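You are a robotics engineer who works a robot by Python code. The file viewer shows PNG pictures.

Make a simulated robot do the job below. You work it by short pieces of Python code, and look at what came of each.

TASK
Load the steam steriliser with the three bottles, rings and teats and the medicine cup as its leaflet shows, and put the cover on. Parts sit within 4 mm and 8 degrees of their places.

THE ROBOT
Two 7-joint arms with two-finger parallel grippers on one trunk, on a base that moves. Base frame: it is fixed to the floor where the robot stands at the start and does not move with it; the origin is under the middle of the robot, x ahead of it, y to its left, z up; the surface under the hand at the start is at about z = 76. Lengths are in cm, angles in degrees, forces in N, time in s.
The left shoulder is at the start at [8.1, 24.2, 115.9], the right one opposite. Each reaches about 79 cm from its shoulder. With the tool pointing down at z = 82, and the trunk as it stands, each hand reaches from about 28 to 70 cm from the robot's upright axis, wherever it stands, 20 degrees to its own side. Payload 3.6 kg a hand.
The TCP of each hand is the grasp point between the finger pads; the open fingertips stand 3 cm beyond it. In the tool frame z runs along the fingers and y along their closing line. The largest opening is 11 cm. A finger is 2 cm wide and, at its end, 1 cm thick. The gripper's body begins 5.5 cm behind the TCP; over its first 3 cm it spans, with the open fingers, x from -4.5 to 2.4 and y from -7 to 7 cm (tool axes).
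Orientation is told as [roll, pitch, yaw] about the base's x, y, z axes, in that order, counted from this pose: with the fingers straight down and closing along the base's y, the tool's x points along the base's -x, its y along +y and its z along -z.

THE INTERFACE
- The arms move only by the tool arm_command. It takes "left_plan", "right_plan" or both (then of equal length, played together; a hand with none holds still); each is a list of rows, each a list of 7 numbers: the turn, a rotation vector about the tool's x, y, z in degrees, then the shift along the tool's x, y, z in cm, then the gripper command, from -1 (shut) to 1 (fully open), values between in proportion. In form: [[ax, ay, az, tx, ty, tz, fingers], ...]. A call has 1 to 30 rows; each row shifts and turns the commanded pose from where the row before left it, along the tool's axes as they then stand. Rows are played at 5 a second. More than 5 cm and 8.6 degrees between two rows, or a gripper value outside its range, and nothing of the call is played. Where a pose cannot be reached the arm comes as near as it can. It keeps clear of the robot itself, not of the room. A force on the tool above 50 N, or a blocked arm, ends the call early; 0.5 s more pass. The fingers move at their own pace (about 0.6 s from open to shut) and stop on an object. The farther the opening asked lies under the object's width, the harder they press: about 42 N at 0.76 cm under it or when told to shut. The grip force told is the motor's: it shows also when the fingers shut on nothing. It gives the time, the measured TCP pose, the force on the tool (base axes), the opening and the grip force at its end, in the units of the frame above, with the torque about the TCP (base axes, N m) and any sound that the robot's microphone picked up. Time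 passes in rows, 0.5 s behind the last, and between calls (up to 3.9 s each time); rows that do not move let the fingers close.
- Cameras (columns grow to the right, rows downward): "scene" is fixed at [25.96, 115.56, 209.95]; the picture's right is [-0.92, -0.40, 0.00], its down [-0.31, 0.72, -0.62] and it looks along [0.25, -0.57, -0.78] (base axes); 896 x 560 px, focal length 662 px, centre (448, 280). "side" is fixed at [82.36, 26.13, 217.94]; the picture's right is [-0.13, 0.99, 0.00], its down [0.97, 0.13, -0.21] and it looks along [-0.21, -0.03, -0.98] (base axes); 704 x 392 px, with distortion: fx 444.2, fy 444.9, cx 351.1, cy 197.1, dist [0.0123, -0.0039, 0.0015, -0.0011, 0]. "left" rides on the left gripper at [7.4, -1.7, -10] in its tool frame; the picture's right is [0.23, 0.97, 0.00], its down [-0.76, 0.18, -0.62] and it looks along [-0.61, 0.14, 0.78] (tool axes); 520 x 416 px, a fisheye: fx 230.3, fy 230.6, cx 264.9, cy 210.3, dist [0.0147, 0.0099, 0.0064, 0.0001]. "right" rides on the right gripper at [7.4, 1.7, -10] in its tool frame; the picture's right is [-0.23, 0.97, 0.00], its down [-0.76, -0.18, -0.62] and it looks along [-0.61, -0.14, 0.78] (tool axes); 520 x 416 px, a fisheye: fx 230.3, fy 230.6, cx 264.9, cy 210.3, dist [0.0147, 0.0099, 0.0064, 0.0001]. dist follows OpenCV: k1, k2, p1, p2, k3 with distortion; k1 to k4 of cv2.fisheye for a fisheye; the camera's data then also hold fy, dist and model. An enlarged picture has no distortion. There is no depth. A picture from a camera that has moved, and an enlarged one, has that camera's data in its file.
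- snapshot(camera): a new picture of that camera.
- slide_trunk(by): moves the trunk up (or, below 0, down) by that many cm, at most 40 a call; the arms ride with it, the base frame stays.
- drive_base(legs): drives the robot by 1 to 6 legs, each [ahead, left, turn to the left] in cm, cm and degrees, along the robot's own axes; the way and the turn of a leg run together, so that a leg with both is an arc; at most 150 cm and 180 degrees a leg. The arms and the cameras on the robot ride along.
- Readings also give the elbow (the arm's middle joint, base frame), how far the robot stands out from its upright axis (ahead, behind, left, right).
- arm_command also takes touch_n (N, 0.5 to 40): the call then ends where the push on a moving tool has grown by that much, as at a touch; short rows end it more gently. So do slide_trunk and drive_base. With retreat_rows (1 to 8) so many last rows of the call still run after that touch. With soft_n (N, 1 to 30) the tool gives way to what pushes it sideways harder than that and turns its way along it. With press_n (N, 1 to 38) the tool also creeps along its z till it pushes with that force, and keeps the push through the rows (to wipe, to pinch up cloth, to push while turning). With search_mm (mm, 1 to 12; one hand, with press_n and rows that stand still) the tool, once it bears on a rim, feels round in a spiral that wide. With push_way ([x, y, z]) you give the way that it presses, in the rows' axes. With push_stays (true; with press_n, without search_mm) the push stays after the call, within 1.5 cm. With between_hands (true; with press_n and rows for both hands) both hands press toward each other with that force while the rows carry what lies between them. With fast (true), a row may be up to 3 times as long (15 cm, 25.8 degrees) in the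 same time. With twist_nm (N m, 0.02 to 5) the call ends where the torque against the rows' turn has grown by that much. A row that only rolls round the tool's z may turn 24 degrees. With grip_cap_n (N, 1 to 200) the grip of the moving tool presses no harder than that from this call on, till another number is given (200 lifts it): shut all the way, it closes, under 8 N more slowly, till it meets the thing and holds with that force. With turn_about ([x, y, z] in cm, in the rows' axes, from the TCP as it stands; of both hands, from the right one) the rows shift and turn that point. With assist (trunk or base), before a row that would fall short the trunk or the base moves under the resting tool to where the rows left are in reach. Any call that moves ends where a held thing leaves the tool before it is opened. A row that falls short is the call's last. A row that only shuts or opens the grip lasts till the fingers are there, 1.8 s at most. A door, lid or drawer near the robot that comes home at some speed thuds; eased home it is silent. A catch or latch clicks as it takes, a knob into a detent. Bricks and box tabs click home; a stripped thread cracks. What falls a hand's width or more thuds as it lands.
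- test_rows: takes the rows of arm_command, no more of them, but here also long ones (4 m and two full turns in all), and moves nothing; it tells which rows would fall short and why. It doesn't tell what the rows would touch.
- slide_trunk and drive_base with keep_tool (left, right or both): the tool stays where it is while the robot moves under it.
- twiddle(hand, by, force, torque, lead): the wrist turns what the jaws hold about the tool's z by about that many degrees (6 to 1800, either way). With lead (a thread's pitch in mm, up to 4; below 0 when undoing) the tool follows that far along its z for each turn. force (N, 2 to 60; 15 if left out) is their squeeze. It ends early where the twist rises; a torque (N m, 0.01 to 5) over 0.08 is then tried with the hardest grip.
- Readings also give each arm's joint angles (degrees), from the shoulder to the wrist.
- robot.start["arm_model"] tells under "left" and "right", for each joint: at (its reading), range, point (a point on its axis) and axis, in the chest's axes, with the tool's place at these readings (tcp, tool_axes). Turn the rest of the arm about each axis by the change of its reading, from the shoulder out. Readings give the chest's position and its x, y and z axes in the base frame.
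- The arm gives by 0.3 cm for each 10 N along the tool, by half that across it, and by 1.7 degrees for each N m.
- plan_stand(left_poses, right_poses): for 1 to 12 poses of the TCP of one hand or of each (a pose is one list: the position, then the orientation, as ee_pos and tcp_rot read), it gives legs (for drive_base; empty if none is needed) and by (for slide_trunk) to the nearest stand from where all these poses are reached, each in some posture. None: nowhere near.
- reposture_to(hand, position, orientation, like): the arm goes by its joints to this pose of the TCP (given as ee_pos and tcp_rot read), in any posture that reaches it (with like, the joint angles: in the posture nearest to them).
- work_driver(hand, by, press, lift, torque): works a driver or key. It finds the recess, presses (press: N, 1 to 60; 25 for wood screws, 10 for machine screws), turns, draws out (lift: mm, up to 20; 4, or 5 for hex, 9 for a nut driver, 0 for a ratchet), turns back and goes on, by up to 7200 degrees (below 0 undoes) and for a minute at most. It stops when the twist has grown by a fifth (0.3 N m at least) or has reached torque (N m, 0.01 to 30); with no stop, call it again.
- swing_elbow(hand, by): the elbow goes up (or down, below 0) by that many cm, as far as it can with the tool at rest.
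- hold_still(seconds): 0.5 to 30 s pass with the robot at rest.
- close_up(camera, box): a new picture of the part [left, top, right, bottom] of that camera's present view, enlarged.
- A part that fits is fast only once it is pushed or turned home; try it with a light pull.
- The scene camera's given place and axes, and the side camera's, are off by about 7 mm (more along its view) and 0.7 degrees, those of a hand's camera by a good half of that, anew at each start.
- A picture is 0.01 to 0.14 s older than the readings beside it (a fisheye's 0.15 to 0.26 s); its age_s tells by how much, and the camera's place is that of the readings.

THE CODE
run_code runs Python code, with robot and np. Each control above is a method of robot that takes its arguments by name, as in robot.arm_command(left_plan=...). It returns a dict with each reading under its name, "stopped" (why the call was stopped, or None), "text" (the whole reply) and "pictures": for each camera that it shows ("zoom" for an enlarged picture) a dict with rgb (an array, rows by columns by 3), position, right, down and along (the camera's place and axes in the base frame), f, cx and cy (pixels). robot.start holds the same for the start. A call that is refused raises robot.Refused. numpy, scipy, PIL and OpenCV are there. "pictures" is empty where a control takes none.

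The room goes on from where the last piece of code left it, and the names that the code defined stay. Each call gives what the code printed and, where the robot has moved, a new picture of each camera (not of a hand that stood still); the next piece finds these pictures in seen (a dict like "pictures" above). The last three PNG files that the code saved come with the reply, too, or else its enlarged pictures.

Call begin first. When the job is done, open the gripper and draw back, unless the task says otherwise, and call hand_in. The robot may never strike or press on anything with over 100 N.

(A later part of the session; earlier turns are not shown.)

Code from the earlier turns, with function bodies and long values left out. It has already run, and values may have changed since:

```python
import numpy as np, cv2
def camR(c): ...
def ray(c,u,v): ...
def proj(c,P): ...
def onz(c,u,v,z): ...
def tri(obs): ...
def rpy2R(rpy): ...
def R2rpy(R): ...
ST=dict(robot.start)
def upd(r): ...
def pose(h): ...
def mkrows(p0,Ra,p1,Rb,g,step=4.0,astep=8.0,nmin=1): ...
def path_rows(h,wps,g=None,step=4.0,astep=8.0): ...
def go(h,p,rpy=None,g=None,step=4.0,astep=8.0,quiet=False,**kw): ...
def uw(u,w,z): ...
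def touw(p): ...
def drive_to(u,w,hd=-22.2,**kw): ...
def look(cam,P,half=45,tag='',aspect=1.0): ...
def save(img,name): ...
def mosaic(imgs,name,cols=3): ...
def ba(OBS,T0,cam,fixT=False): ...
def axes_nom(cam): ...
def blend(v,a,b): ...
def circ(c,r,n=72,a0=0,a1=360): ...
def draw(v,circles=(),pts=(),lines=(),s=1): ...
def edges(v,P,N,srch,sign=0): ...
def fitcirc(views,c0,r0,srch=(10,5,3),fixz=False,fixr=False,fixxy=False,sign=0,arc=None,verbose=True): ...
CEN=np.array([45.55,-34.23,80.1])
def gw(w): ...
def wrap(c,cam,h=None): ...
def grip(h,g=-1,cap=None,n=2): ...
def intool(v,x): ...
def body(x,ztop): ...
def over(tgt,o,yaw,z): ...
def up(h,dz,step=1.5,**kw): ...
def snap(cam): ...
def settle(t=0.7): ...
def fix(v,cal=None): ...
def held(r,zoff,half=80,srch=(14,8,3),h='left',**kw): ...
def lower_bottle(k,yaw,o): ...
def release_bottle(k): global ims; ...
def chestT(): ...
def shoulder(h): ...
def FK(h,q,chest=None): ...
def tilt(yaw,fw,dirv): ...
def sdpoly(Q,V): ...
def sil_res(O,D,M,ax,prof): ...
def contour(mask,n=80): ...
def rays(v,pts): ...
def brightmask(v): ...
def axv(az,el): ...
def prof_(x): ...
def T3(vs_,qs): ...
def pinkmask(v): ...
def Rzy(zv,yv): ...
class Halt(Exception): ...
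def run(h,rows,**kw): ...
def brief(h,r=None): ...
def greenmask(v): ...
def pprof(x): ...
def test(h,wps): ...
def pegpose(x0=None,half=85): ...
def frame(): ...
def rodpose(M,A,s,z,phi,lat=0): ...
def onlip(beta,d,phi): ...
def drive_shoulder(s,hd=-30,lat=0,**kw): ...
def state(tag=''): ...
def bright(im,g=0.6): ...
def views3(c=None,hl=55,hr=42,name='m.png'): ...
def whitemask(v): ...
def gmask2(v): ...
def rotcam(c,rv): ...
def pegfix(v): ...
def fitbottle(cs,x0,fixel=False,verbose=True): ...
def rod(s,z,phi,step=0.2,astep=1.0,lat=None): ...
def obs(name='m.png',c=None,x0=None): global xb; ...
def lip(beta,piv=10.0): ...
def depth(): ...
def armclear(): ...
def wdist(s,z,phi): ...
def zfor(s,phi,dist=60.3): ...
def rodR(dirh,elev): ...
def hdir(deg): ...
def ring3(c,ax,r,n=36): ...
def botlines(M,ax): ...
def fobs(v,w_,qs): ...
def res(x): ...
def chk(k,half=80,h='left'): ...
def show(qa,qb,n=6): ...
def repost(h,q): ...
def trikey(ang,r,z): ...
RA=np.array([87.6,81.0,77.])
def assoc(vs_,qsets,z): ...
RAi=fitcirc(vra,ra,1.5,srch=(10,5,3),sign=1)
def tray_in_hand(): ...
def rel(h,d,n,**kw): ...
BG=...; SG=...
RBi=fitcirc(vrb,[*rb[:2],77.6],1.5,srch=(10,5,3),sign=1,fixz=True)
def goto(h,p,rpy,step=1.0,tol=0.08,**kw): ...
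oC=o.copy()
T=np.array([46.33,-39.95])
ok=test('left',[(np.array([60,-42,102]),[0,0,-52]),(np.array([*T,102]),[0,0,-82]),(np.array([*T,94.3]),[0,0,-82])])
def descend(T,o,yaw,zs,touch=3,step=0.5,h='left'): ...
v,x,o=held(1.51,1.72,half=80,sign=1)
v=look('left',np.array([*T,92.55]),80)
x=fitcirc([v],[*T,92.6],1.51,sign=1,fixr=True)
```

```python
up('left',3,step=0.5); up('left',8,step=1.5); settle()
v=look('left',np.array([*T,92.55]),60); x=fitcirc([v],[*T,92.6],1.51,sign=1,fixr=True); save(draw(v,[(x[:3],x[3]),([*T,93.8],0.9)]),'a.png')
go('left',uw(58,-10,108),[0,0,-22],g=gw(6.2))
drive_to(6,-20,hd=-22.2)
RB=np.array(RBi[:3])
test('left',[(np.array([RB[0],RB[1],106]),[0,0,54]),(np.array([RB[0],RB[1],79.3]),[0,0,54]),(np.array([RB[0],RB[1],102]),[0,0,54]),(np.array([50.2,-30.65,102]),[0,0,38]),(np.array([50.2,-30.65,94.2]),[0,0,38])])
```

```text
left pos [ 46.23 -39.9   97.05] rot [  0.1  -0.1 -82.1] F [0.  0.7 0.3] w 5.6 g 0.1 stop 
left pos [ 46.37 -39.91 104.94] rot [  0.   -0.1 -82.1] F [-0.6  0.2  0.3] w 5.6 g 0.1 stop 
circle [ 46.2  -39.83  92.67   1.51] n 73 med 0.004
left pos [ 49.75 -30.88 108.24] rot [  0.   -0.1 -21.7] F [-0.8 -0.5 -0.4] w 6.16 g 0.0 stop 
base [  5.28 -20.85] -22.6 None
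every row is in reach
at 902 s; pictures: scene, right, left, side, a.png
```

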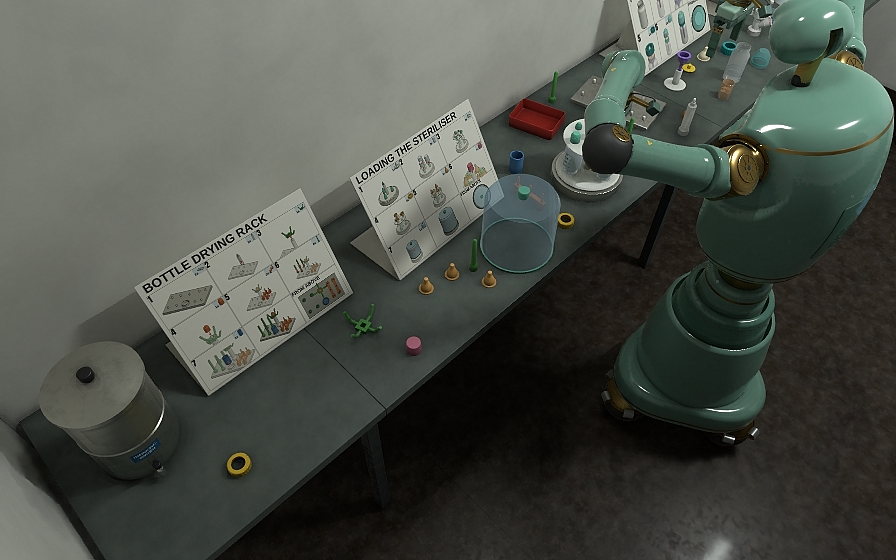

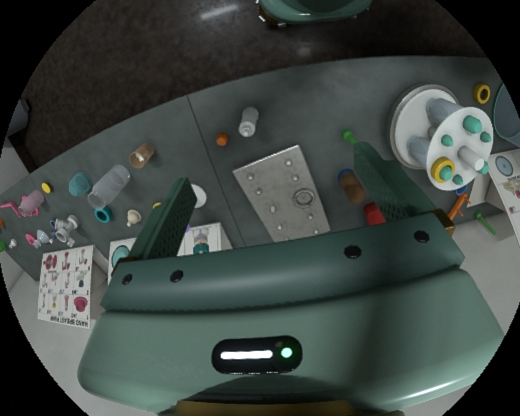

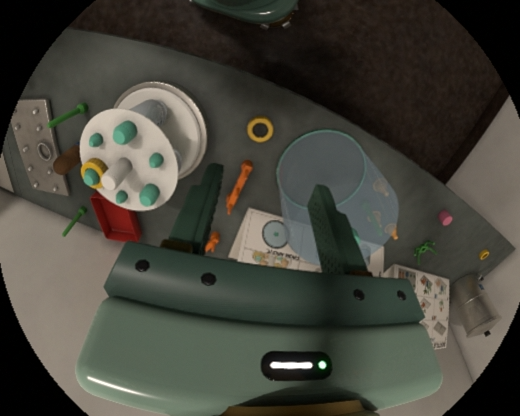

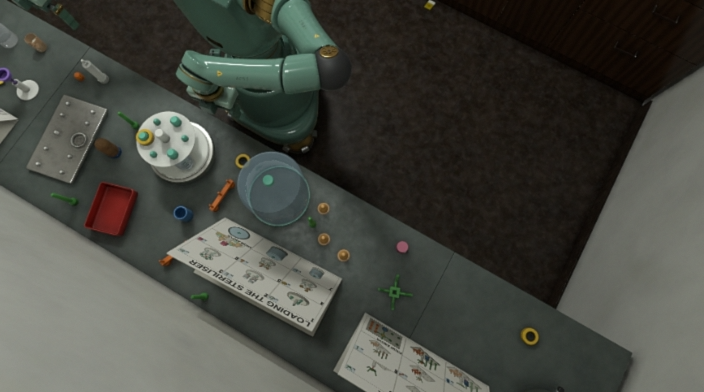

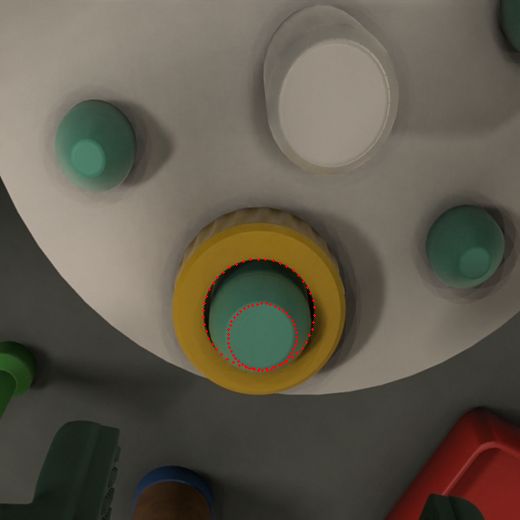

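```python
go('left',[RB[0],RB[1],106],[0,0,54]); go('left',[RB[0],RB[1],99],[0,0,54],step=2); settle()
v1=look('left',RB,50); x=fitcirc([v1],RB,1.5,sign=1,fixz=True); RB=x[:3].copy()
print(touw(np.array(ST['left_elbow'])), ST['left_joint angles'])
p,R=pose('left')
s=look('side',p+np.array([0,0,3]),60,aspect=1.4); s2=look('scene',p+np.array([0,0,0]),70,aspect=1.4); s3=look('right',p+np.array([0,0,3]),60)
mosaic([s['rgb'],s2['rgb']],'b.png',1); save(s3['rgb'],'c.png')
```

```text
left pos [ 45.84 -14.37 106.05] rot [ 0.2  0.1 54.3] F [0.  0.3 0.2] w 6.16 g 0.1 stop 
left pos [ 45.74 -14.22  98.85] rot [-0.3 -0.4 53.5] F [-0.3 -0.3 -0.5] w 6.16 g 0.0 stop 
circle [ 45.79 -14.21  77.6    1.49] n 90 med 0.015
[ 31.26  26.13 127.84] [136.6, 51.5, -133.1, 121.8, 126.2, -81.1, 158.6]
at 906 s; pictures: scene, left, side, b.png, c.png
```

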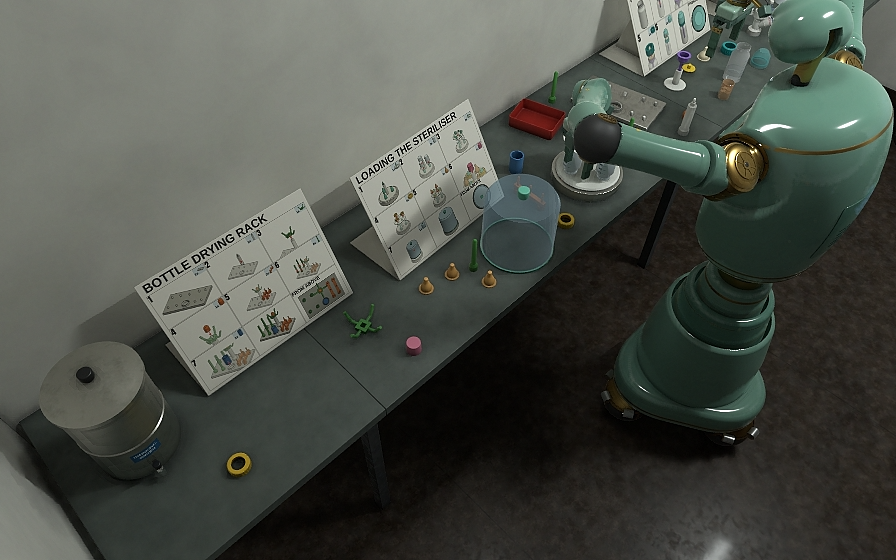

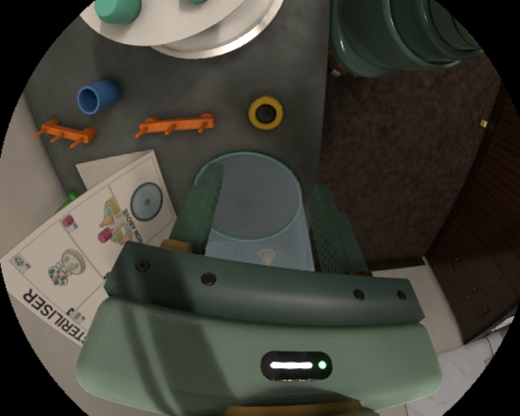

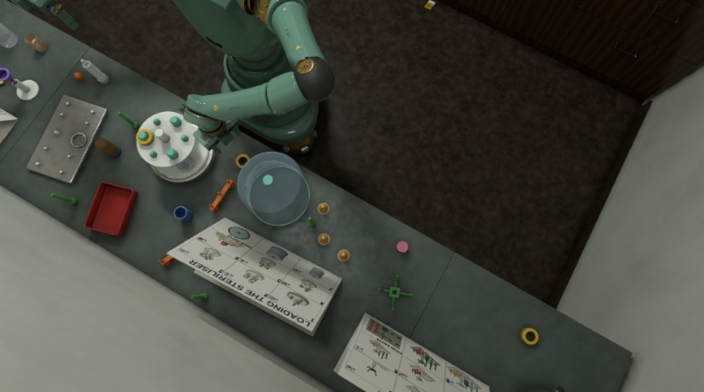

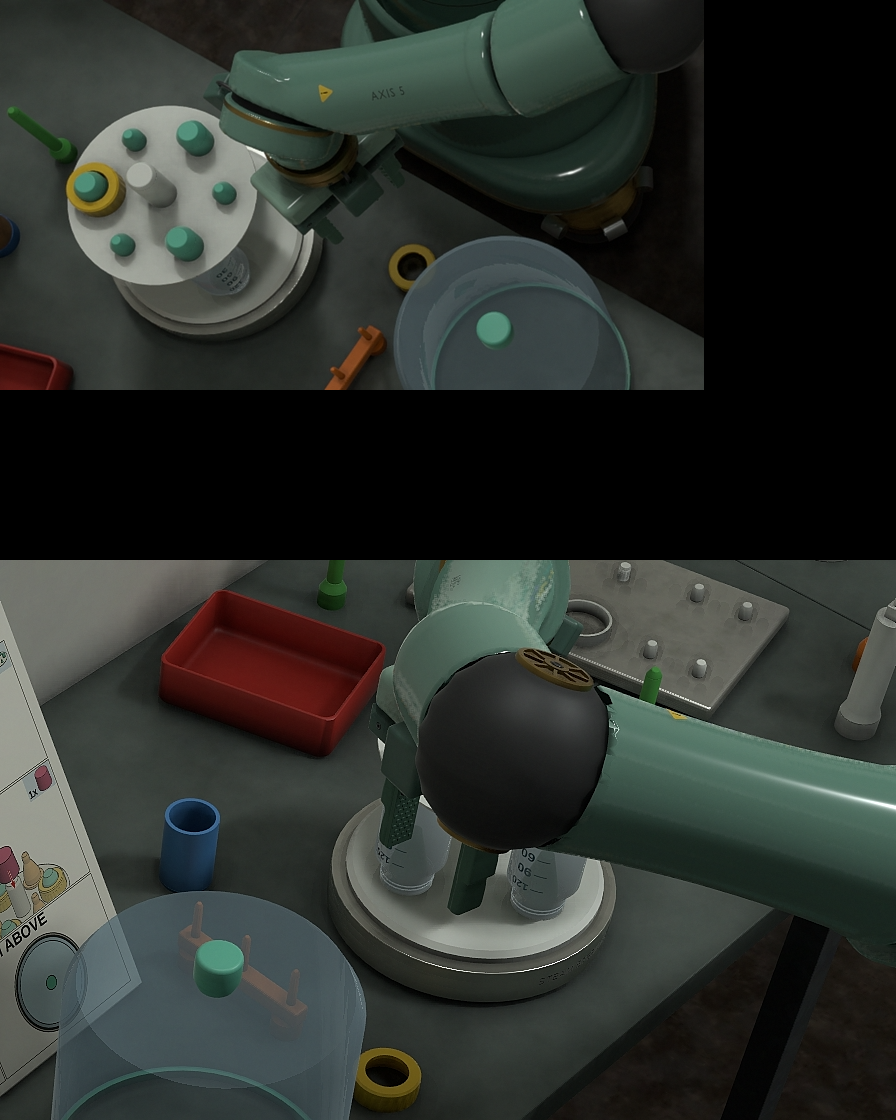

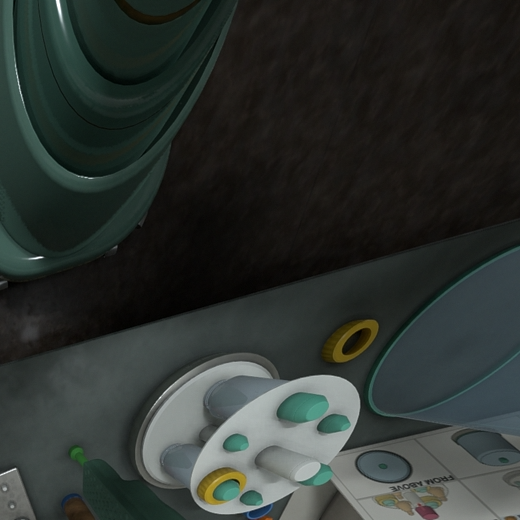

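```python
go('left',[RB[0],RB[1],90],[0,0,54],step=1,touch_n=3); settle()
v2=look('left',RB,110); x=fitcirc([v2],RB,1.5,sign=1,fixz=True); RB=x[:3].copy()
p,R=pose('left')
fing=[np.array([p0+a*R[:,0]+b*R[:,1] for a,b in [(-1,s*3.1),(1,s*3.1),(1,s*4.6),(-1,s*4.6),(-1,s*3.1)]]) for s in(1,-1) for p0 in [np.array([RB[0],RB[1],76.3]),np.array([RB[0],RB[1],80])]]
save(draw(v2,[(x[:3],x[3])],lines=fing),'a.png')
s=look('side',p+np.array([0,0,3]),40,aspect=1.4); s2=look('scene',p+np.array([0,0,0]),50,aspect=1.4)
mosaic([s['rgb'],s2['rgb']],'b.png',1);print(touw(np.array(ST['left_elbow'])), ST['left_joint angles'])
```

```text
left pos [ 45.72 -14.08  90.09] rot [ 0.2  0.1 54. ] F [0.1 0.7 0. ] w 6.16 g 0.0 stop 
circle [ 45.74 -14.16  77.6    1.5 ] n 90 med 0.002
[ 34.28  25.86 122.53] [121.5, 51.1, -132.0, 119.9, 110.6, -73.1, 160.7]
at 911 s; pictures: scene, left, side, a.png, b.png
```

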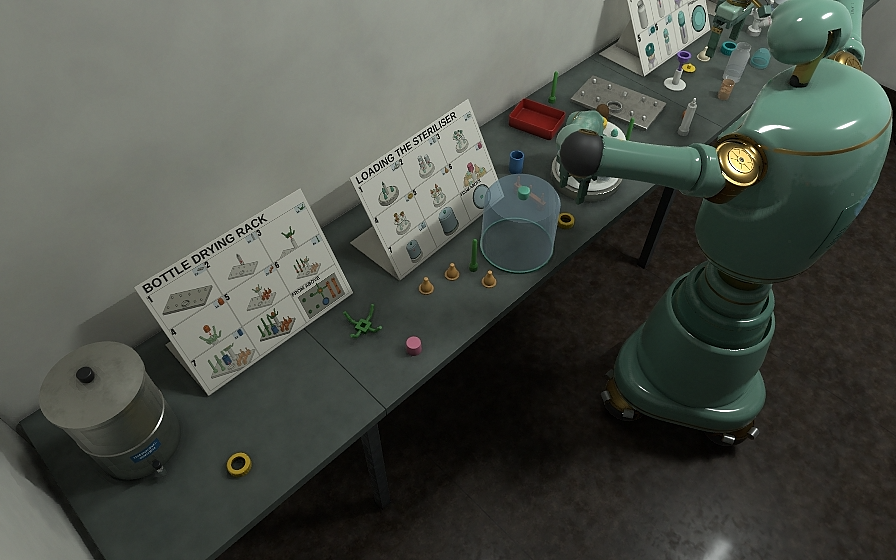

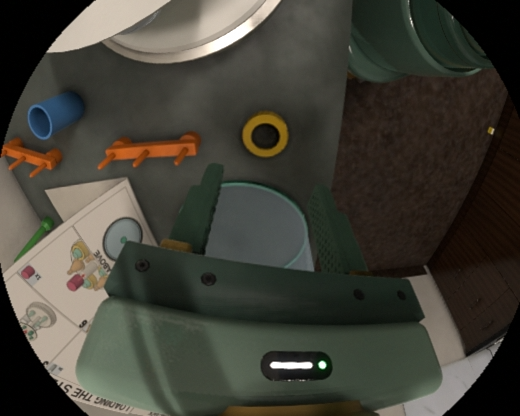

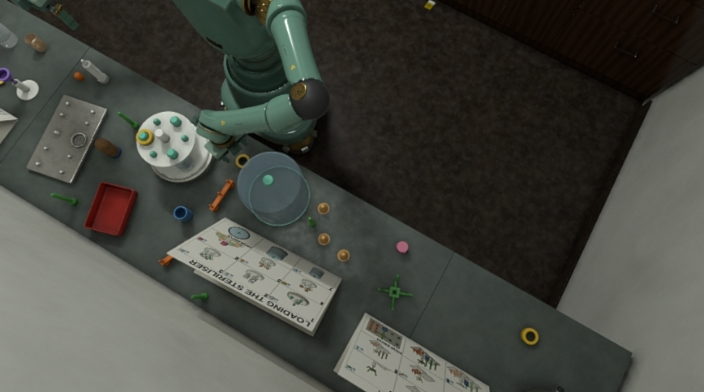

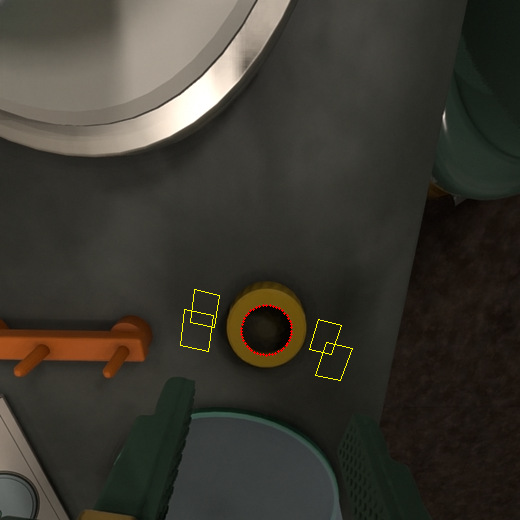

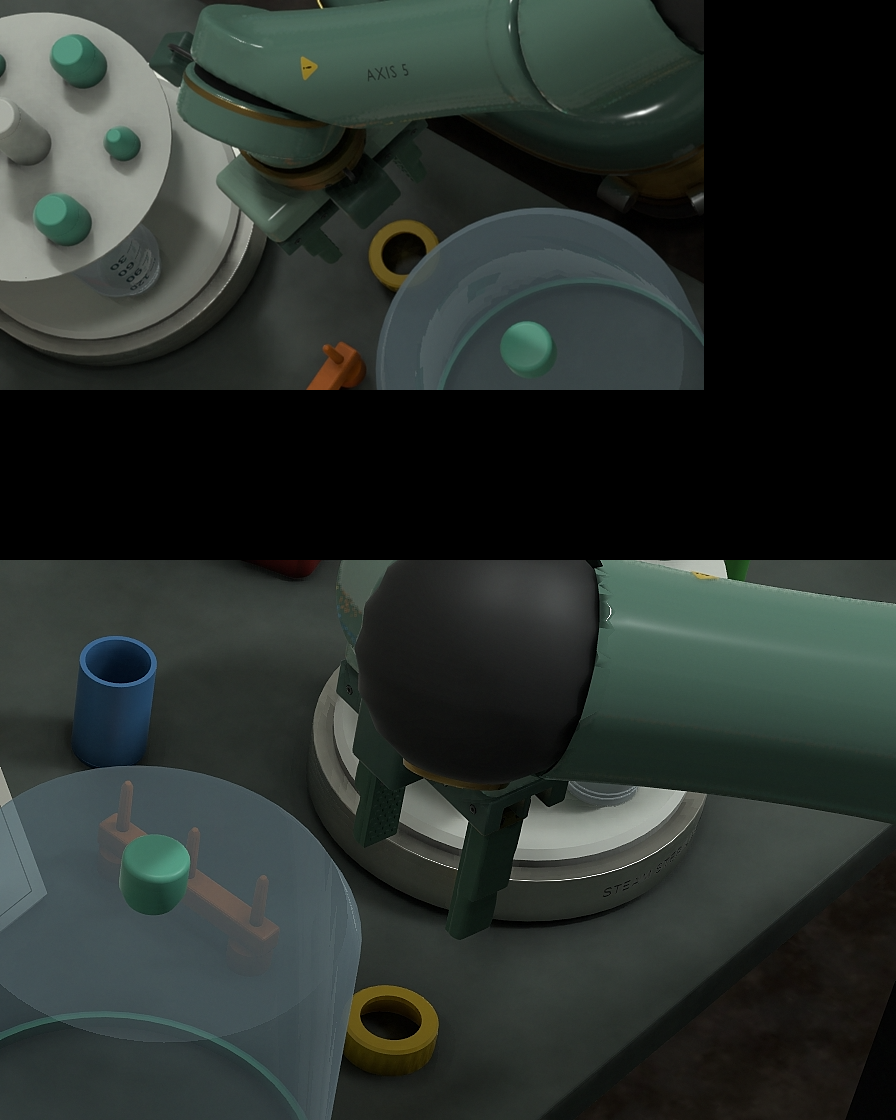

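```python
r=go('left',[RB[0],RB[1],84],[0,0,54],step=0.6,touch_n=2.5); settle()
p,R=pose('left'); s=look('side',p+np.array([0,0,3]),35,aspect=1.4)
if not r['stopped']:
    r=goto('left',[RB[0],RB[1],79.4],[0,0,54],step=0.6,touch_n=2.5); settle()
p,R=pose('left'); s2=look('side',p+np.array([0,0,3]),35,aspect=1.4)
mosaic([s['rgb'],s2['rgb']],'b.png',1);print(touw(np.array(ST['left_elbow'])), ST['left_joint angles'])
```

```text
left pos [ 45.9  -14.22  83.95] rot [ 0.2  0.1 54. ] F [-0.6  0.   0. ] w 6.16 g 0.0 stop 
left pos [ 45.81 -14.12  79.42] rot [ 0.4  0.1 54. ] F [-0.8 -0.5  0.3] w 6.16 g 0.1 stop 
[ 35.63  24.99 114.83] [98.6, 48.7, -125.6, 110.0, 94.0, -66.4, 160.4]
at 919 s; pictures: scene, left, side, b.png
```

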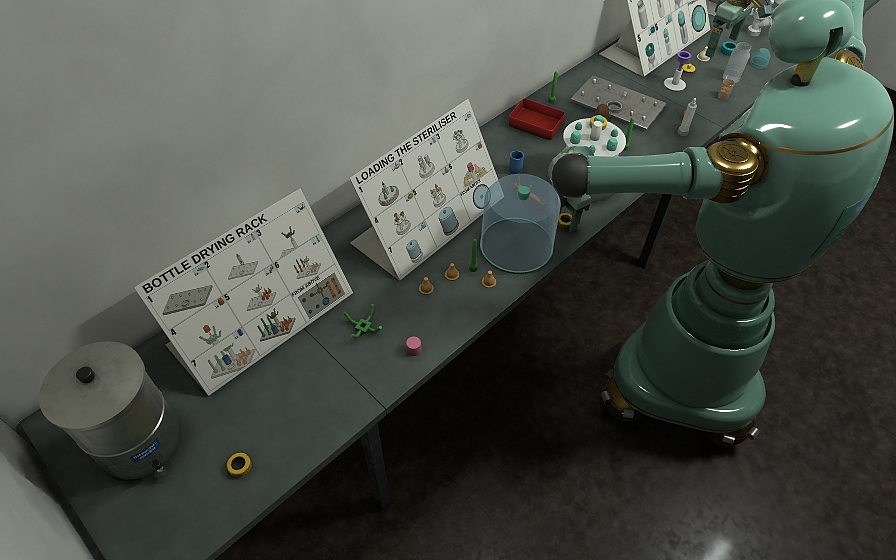

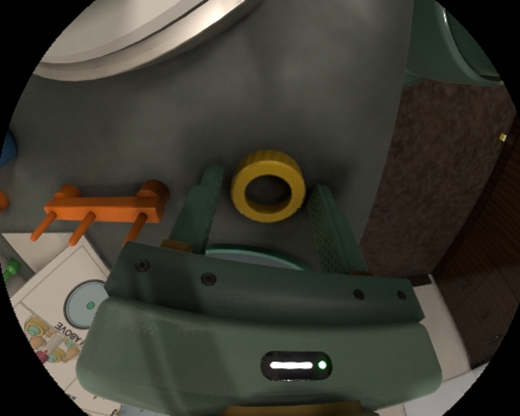

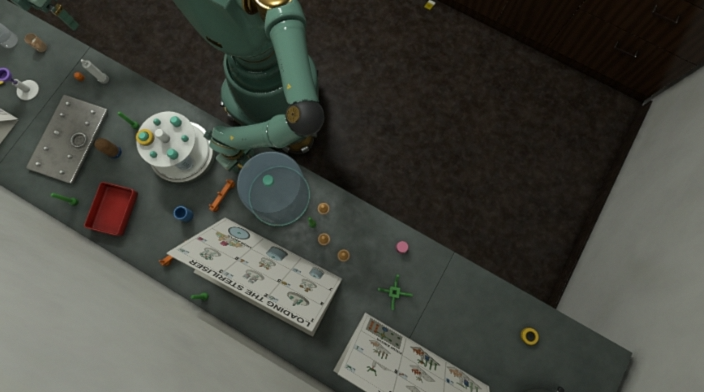

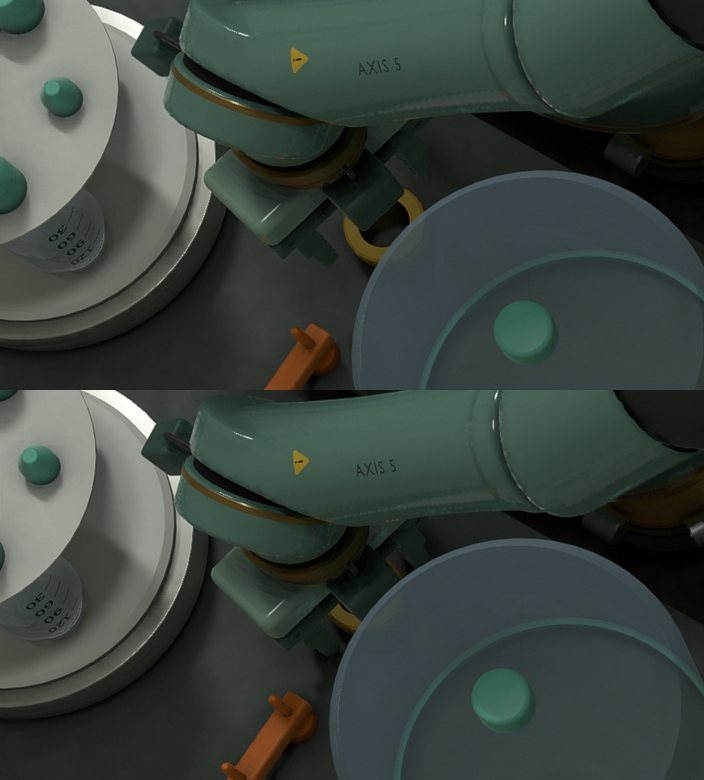

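```python
grip('left',-1,cap=8,n=6)
up('left',1.5,step=0.4)
v,x,o=held(1.51,1.75,sign=1); oB=o.copy(); im=draw(v,[(x[:3],x[3]),(x[:3],2.37)])
assert 4.5<ST['left_width']<4.8
up('left',8,step=1.0); up('left',13,step=1.5)
T=np.array(BG[0][:2])
go('left',[*T,102],[0,0,38],step=2,astep=4); goto('left',[*T,99.5],[0,0,38])
v,x,o=held(1.51,1.72,half=110,sign=1); mosaic([im,draw(v,[(x[:3],x[3]),([*T,93.8],0.9),([*T,90.95],1.36),([*CEN[:2],90.95],8.6)])],'a.png')
```

```text
left pos [ 45.79 -14.16  79.46] rot [ 0.1  0.2 54.1] F [ 0.1 -0.6  2.1] w 4.7 g 8.8 stop 
left pos [ 45.81 -14.14  80.89] rot [ 0.1  0.3 54.1] F [-0.5 -0.6 -0.6] w 4.7 g 8.3 stop 
in tool [ 0.13 -0.    1.67] world [ 45.73 -14.24  79.2 ] w 4.7
left pos [ 45.87 -14.04  88.78] rot [ 0.2  0.3 53.9] F [ 0.7  0.  -0.2] w 4.7 g 8.4 stop 
left pos [ 45.63 -14.22 101.82] rot [ 0.2  0.3 54. ] F [ 0.2 -0.2 -0.4] w 4.7 g 8.9 stop 
left pos [ 50.22 -30.64 101.95] rot [-0.2  0.1 37.8] F [ 0.1 -0.5  0.8] w 4.7 g 8.4 stop 
left pos [ 50.26 -30.68  99.39] rot [ 0.   0.1 38. ] F [ 0.5  0.  -0.4] w 4.7 g 9.2 stop 
in tool [ 0.12 -0.    1.69] world [ 50.16 -30.76  97.71] w 4.7
at 933 s; pictures: scene, left, side, a.png
```

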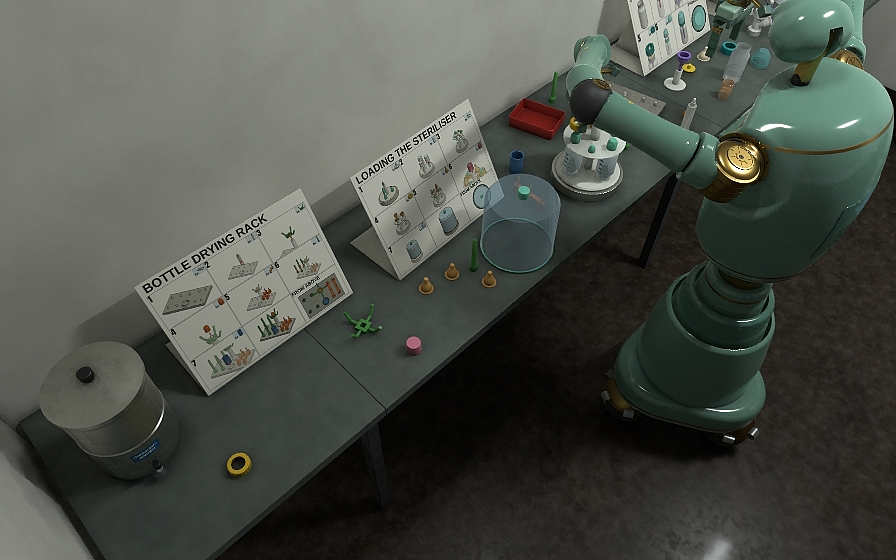

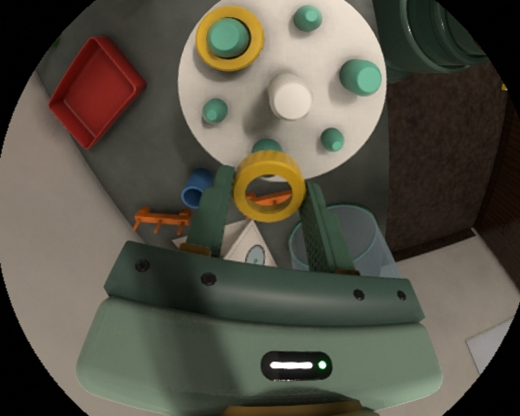

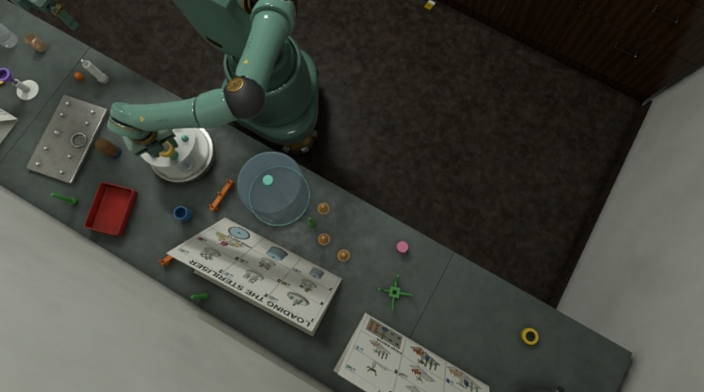

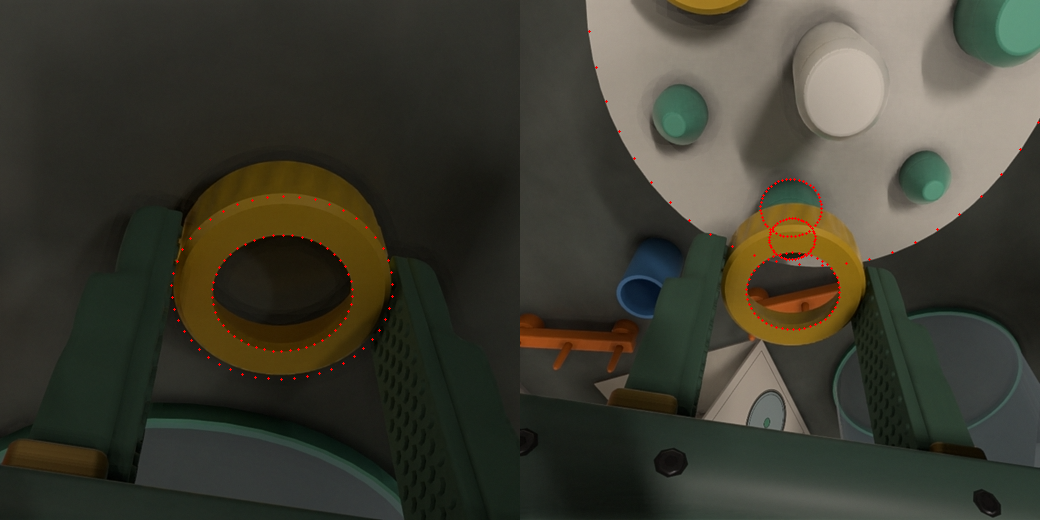

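```python
r=descend(T,oB,38,[97.5,96.0,95.0,94.45])
v,x,o=held(1.51,1.72,half=80,sign=1); save(draw(v,[(x[:3],x[3]),([*T,93.8],0.9),([*CEN[:2],90.95],8.6)]),'a.png')
```

```text
left pos [ 50.3  -30.43  97.58] rot [ 0.  -0.2 37.9] F [-0.5  1.2  0.7] w 4.7 g 9.1 stop 
left pos [ 50.33 -30.49  96.06] rot [ 0.1  0.1 38.5] F [0.9 0.2 0.3] w 4.7 g 8.5 stop 
left pos [ 50.39 -30.55  94.98] rot [ 0.  -0.3 38. ] F [ 0.9  0.3 -0.2] w 4.7 g 8.8 stop 
left pos [ 50.27 -30.55  94.49] rot [-0.2  0.2 37.9] F [-0.5  0.2  0.1] w 4.7 g 9.0 stop 
in tool [ 0.14 -0.01  1.65] world [ 50.12 -30.7   92.87] w 4.7
at 941 s; pictures: scene, left, side, a.png
```

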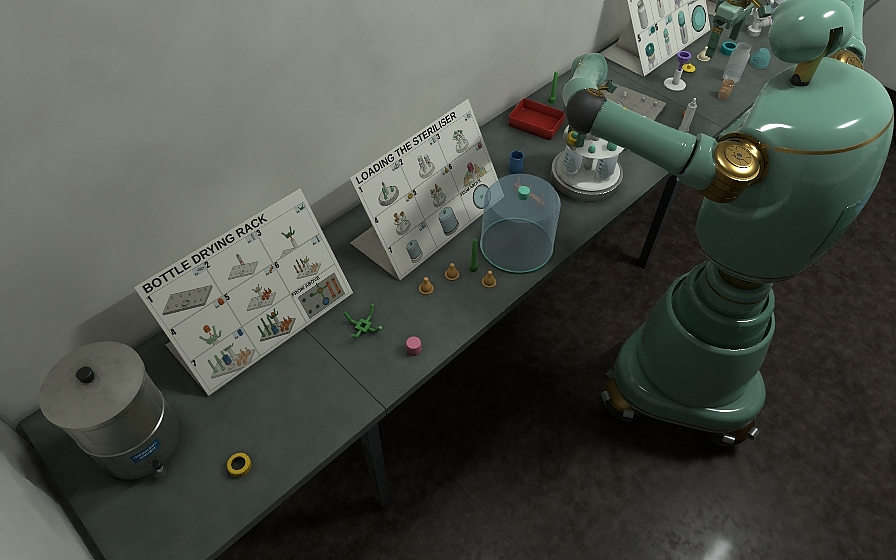

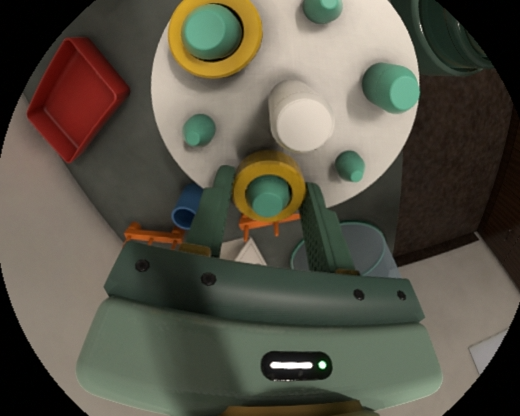

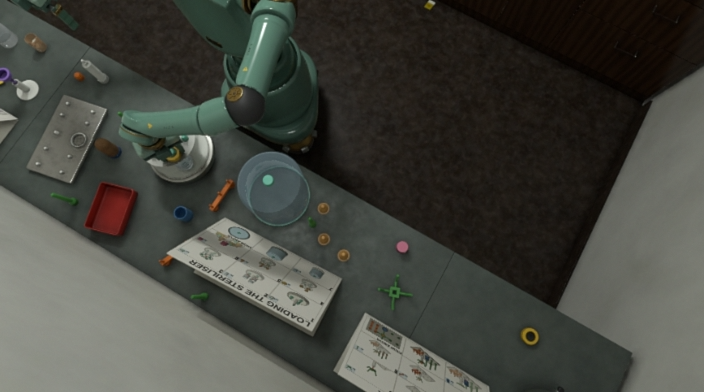

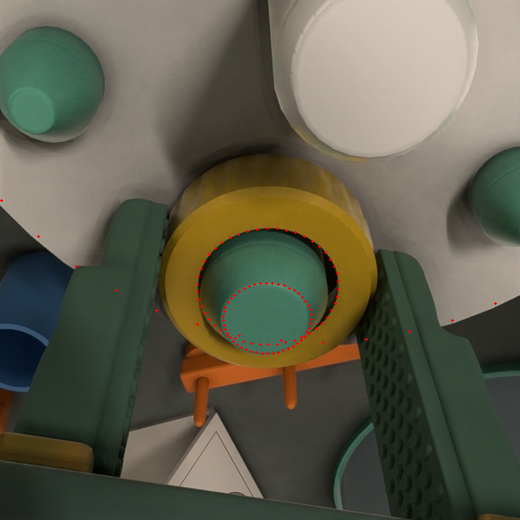

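```python
r=up('left',-0.3,step=0.1,touch_n=2)
grip('left',gw(5.6),n=4); settle()
up('left',3,step=0.5); up('left',8,step=1.5); settle()
v=look('left',np.array([*T,92.55]),60); x=fitcirc([v],[*T,92.6],1.51,sign=1,fixr=True); imB=draw(v,[(x[:3],x[3]),([*T,93.8],0.9)])
assert np.hypot(*(x[:2]-T))<0.3 and x[2]<93
go('left',uw(50,-2,108),[0,0,-22],g=gw(6.4))
drive_to(5,77,hd=-22.2)
RA=np.array(RAi[:3]); print(touw(RA), touw(pose('left')[0]), touw(np.array(ST['left_elbow'])))
test('left',[(np.array([RA[0],RA[1],100]),[0,0,-22]),(np.array([RA[0],RA[1],79.3]),[0,0,-22])])
save(imB,'a.png')
```

```text
left pos [ 50.33 -30.57  94.29] rot [-0.2  0.1 37.9] F [ 0.1 -0.9  0.9] w 4.7 g 9.0 stop 
left pos [ 50.12 -30.59  94.09] rot [-0.1  0.1 37.9] F [-0.1 -0.4  0. ] w 5.61 g 0.0 stop 
left pos [ 50.18 -30.64  96.99] rot [-0.2  0.1 37.9] F [-0.1 -0.5  0. ] w 5.61 g 0.0 stop 
left pos [ 50.13 -30.59 105.32] rot [-0.2  0.1 37.9] F [-0.7  0.6  0.6] w 5.61 g 0.1 stop 
circle [ 49.89 -30.92  93.74   1.51] n 67 med 0.023
Traceback (most recent call last):
  File "code114", line 5, in <module>
    assert np.hypot(*(x[:2]-T))<0.3 and x[2]<93
           ^^^^^^^^^^^^^^^^^^^^^^^^^^^^^^^^^^^^
AssertionError
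at 947 s; pictures: scene, left, side, 1173_zoom.png
```

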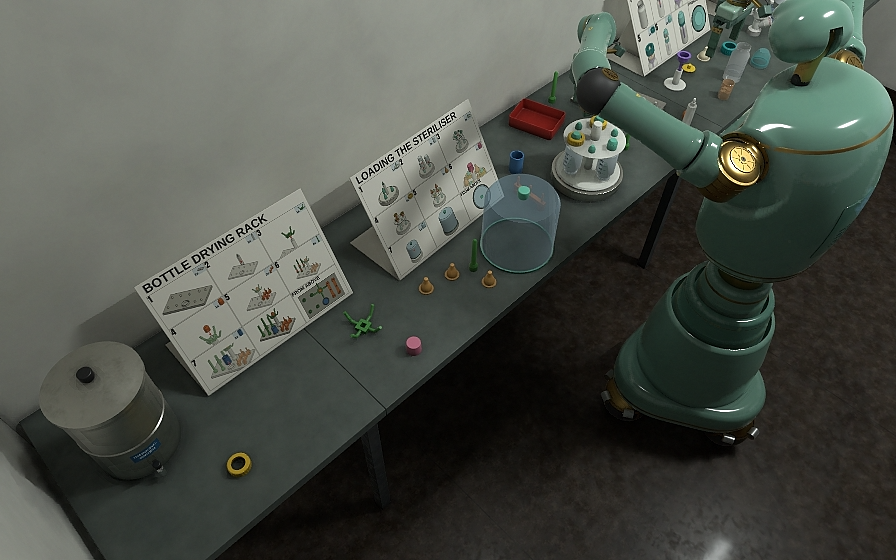

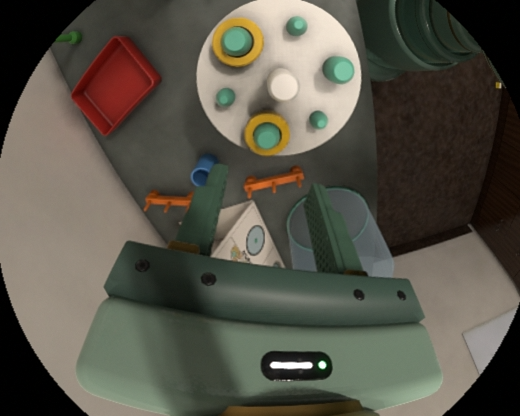

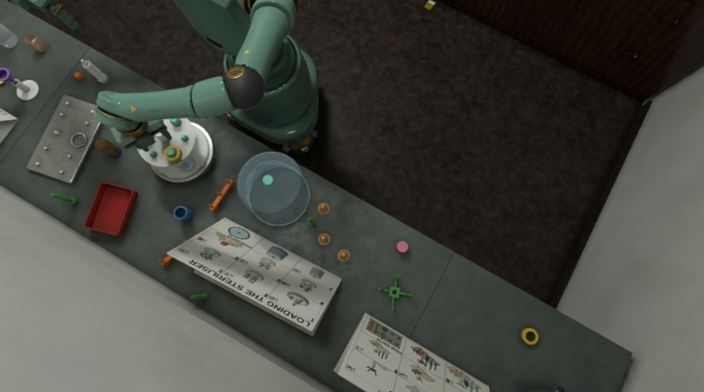

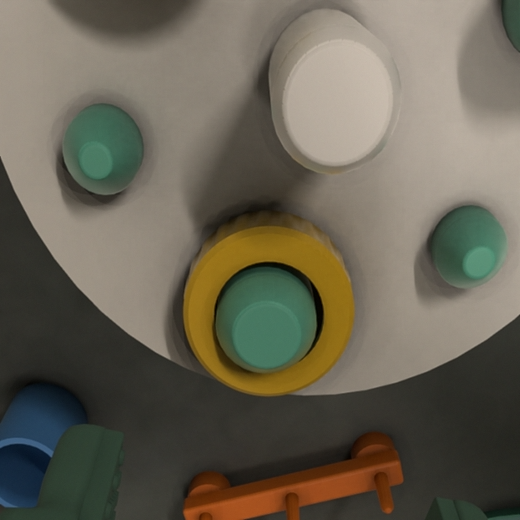

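```python
x=fitcirc([v],[*T,92.6],1.51,sign=1,fixr=True,fixz=True,srch=(4,3,2)); imB=draw(v,[(x[:3],x[3]),([*x[:2],92.5],2.37),([*T,93.8],0.9)])
go('left',uw(50,-2,108),[0,0,-22],g=gw(6.4))
drive_to(5,77,hd=-22.2)
RA=np.array(RAi[:3]); print(touw(RA), touw(pose('left')[0]), touw(np.array(ST['left_elbow'])))
test('left',[(np.array([RA[0],RA[1],100]),[0,0,-22]),(np.array([RA[0],RA[1],79.3]),[0,0,-22])])
save(imB,'a.png')
```

```text
circle [ 50.08 -30.64  92.6    1.51] n 41 med 0.009
left pos [ 45.62 -20.63 107.68] rot [ -0.2  -0.3 -21.9] F [-0.4  0.2  0.2] w 6.38 g 0.0 stop 
base [ 4.97 77.46] -22.7 None
[ 50.49 108.38  77.6 ] [ 50.08  96.19 107.74] [ 35.65 121.23 125.56]
every row is in reach
at 955 s; pictures: scene, right, left, side, a.png
```

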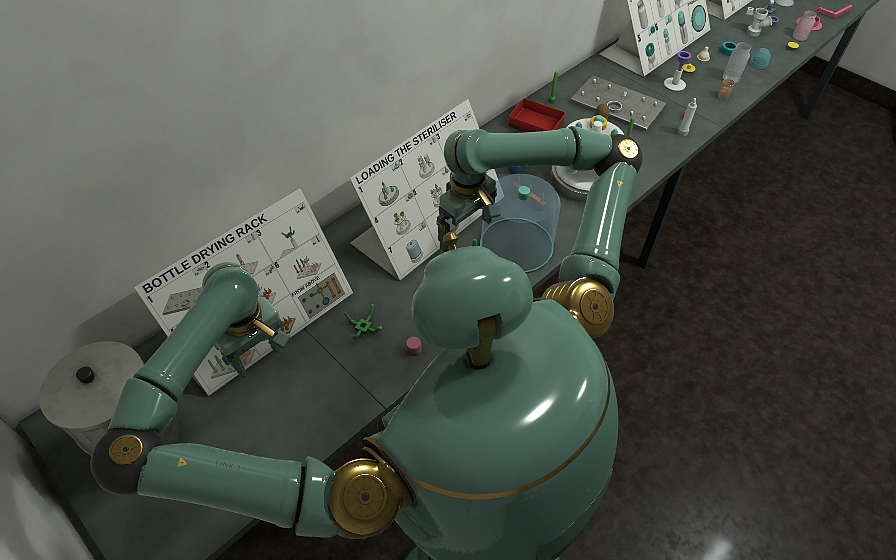

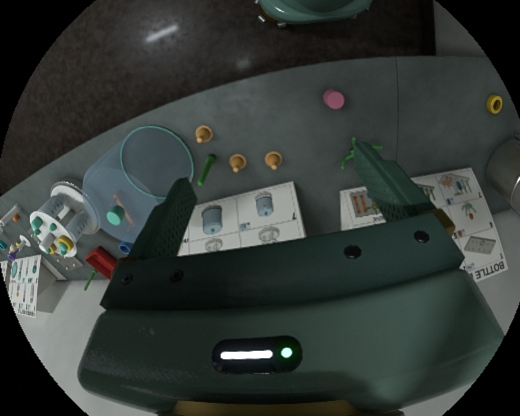

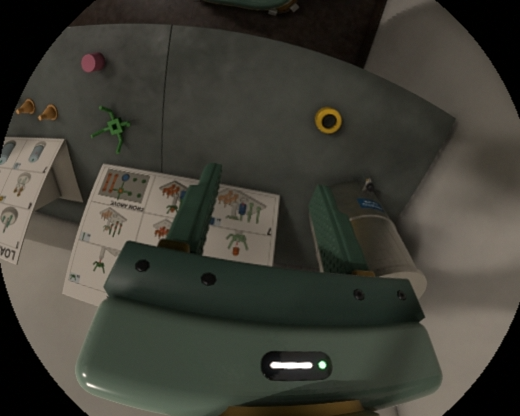

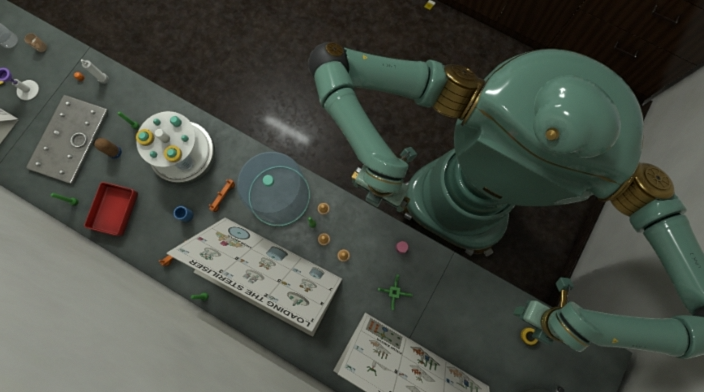

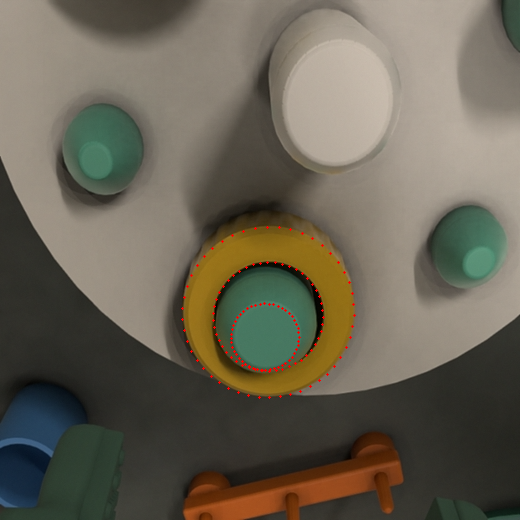

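```python
PC=np.array([66.5,40.4,79.]); settle()
pc_r=look('right',PC,30); pc_l=look('left',PC,30)
p,_=pose('left'); mid=(p+np.array([RA[0],RA[1],98]))/2
go('left',mid,[0,0,-22],step=2.5); print(touw(np.array(ST['left_elbow'])))
assert touw(np.array(ST['left_elbow']))[1]<127
go('left',[RA[0],RA[1],92],[0,0,-22],step=2); print(touw(np.array(ST['left_elbow']))); settle()
v1=look('left',RA,60); x=fitcirc([v1],RA,1.5,sign=1,fixz=True); RA=x[:3].copy()
mosaic([draw(v1,[(x[:3],x[3]),(x[:3],2.37)]),pc_r['rgb'],pc_l['rgb']],'a.png')
```

```text
left pos [ 85.3   75.75 102.93] rot [ -0.2  -0.1 -22. ] F [-0.2 -0.5 -0.3] w 6.38 g 0.2 stop 
[ 32.8  125.54 121.79]
left pos [87.78 81.16 92.04] rot [  0.2   0.2 -22. ] F [ 0.4 -0.2  0.1] w 6.38 g 0.2 stop 
[ 30.11 128.41 116.27]
circle [87.78 81.15 77.6   1.51] n 87 med 0.012
at 960 s; pictures: scene, left, side, a.png
```

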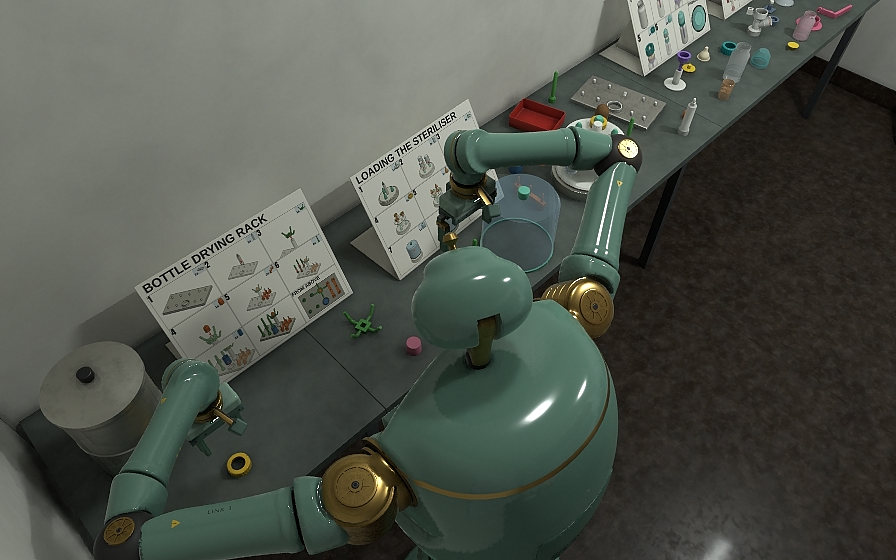

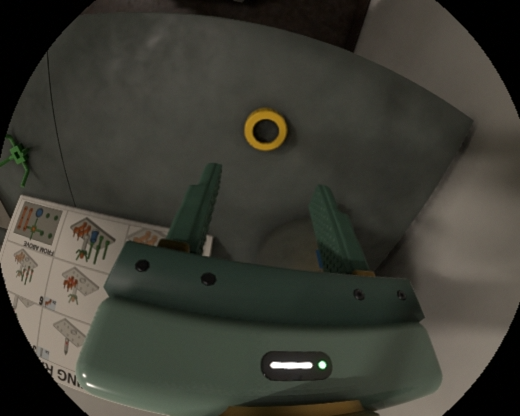

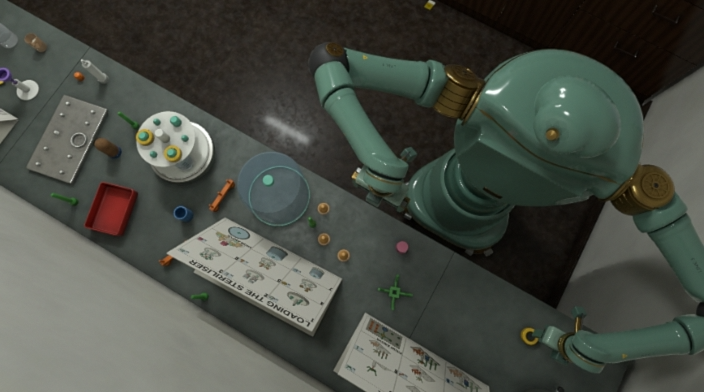

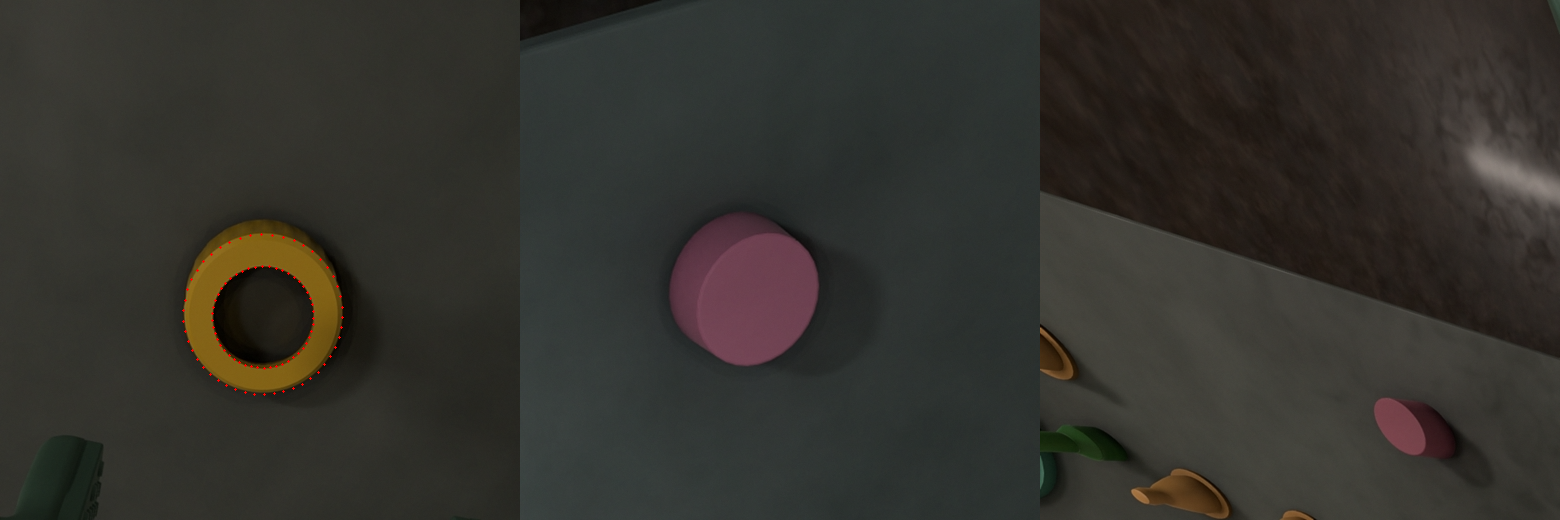

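```python
r=go('left',[RA[0],RA[1],84],[0,0,-22],step=1.2,touch_n=5); settle(); print(touw(np.array(ST['left_elbow'])))
v2=look('left',RA,70); x=fitcirc([v2],RA,1.5,sign=1,fixz=True); RA=x[:3].copy()
r=goto('left',[RA[0],RA[1],79.4],[0,0,-22],step=0.8,touch_n=4)
assert not r['stopped']
grip('left',-1,cap=8,n=6)
up('left',1.5,step=0.4)
v,x,o=held(1.51,1.75,sign=1); oA=o.copy(); save(draw(v,[(x[:3],x[3]),(x[:3],2.37)]),'a.png')
```

```text
left pos [87.64 81.12 83.93] rot [  0.    0.1 -22.2] F [ 0.5 -1.   0.2] w 6.38 g 0.0 stop 
[ 30.96 127.37 112.85]
circle [87.8  81.18 77.6   1.52] n 87 med 0.001
left pos [87.79 81.23 79.47] rot [ -0.1   0.1 -22.2] F [-0.2  0.7 -0.2] w 6.38 g 0.0 stop 
left pos [87.75 81.25 79.5 ] rot [  0.1   0.  -22.2] F [ 0.6  1.1 -0.2] w 4.66 g 9.2 stop 
left pos [87.85 81.28 80.9 ] rot [  0.    0.  -21.9] F [-0.2  0.2  0.6] w 4.66 g 9.0 stop 
in tool [0.02 0.01 1.75] world [87.85 81.29 79.13] w 4.66
at 971 s; pictures: scene, left, side, a.png
```

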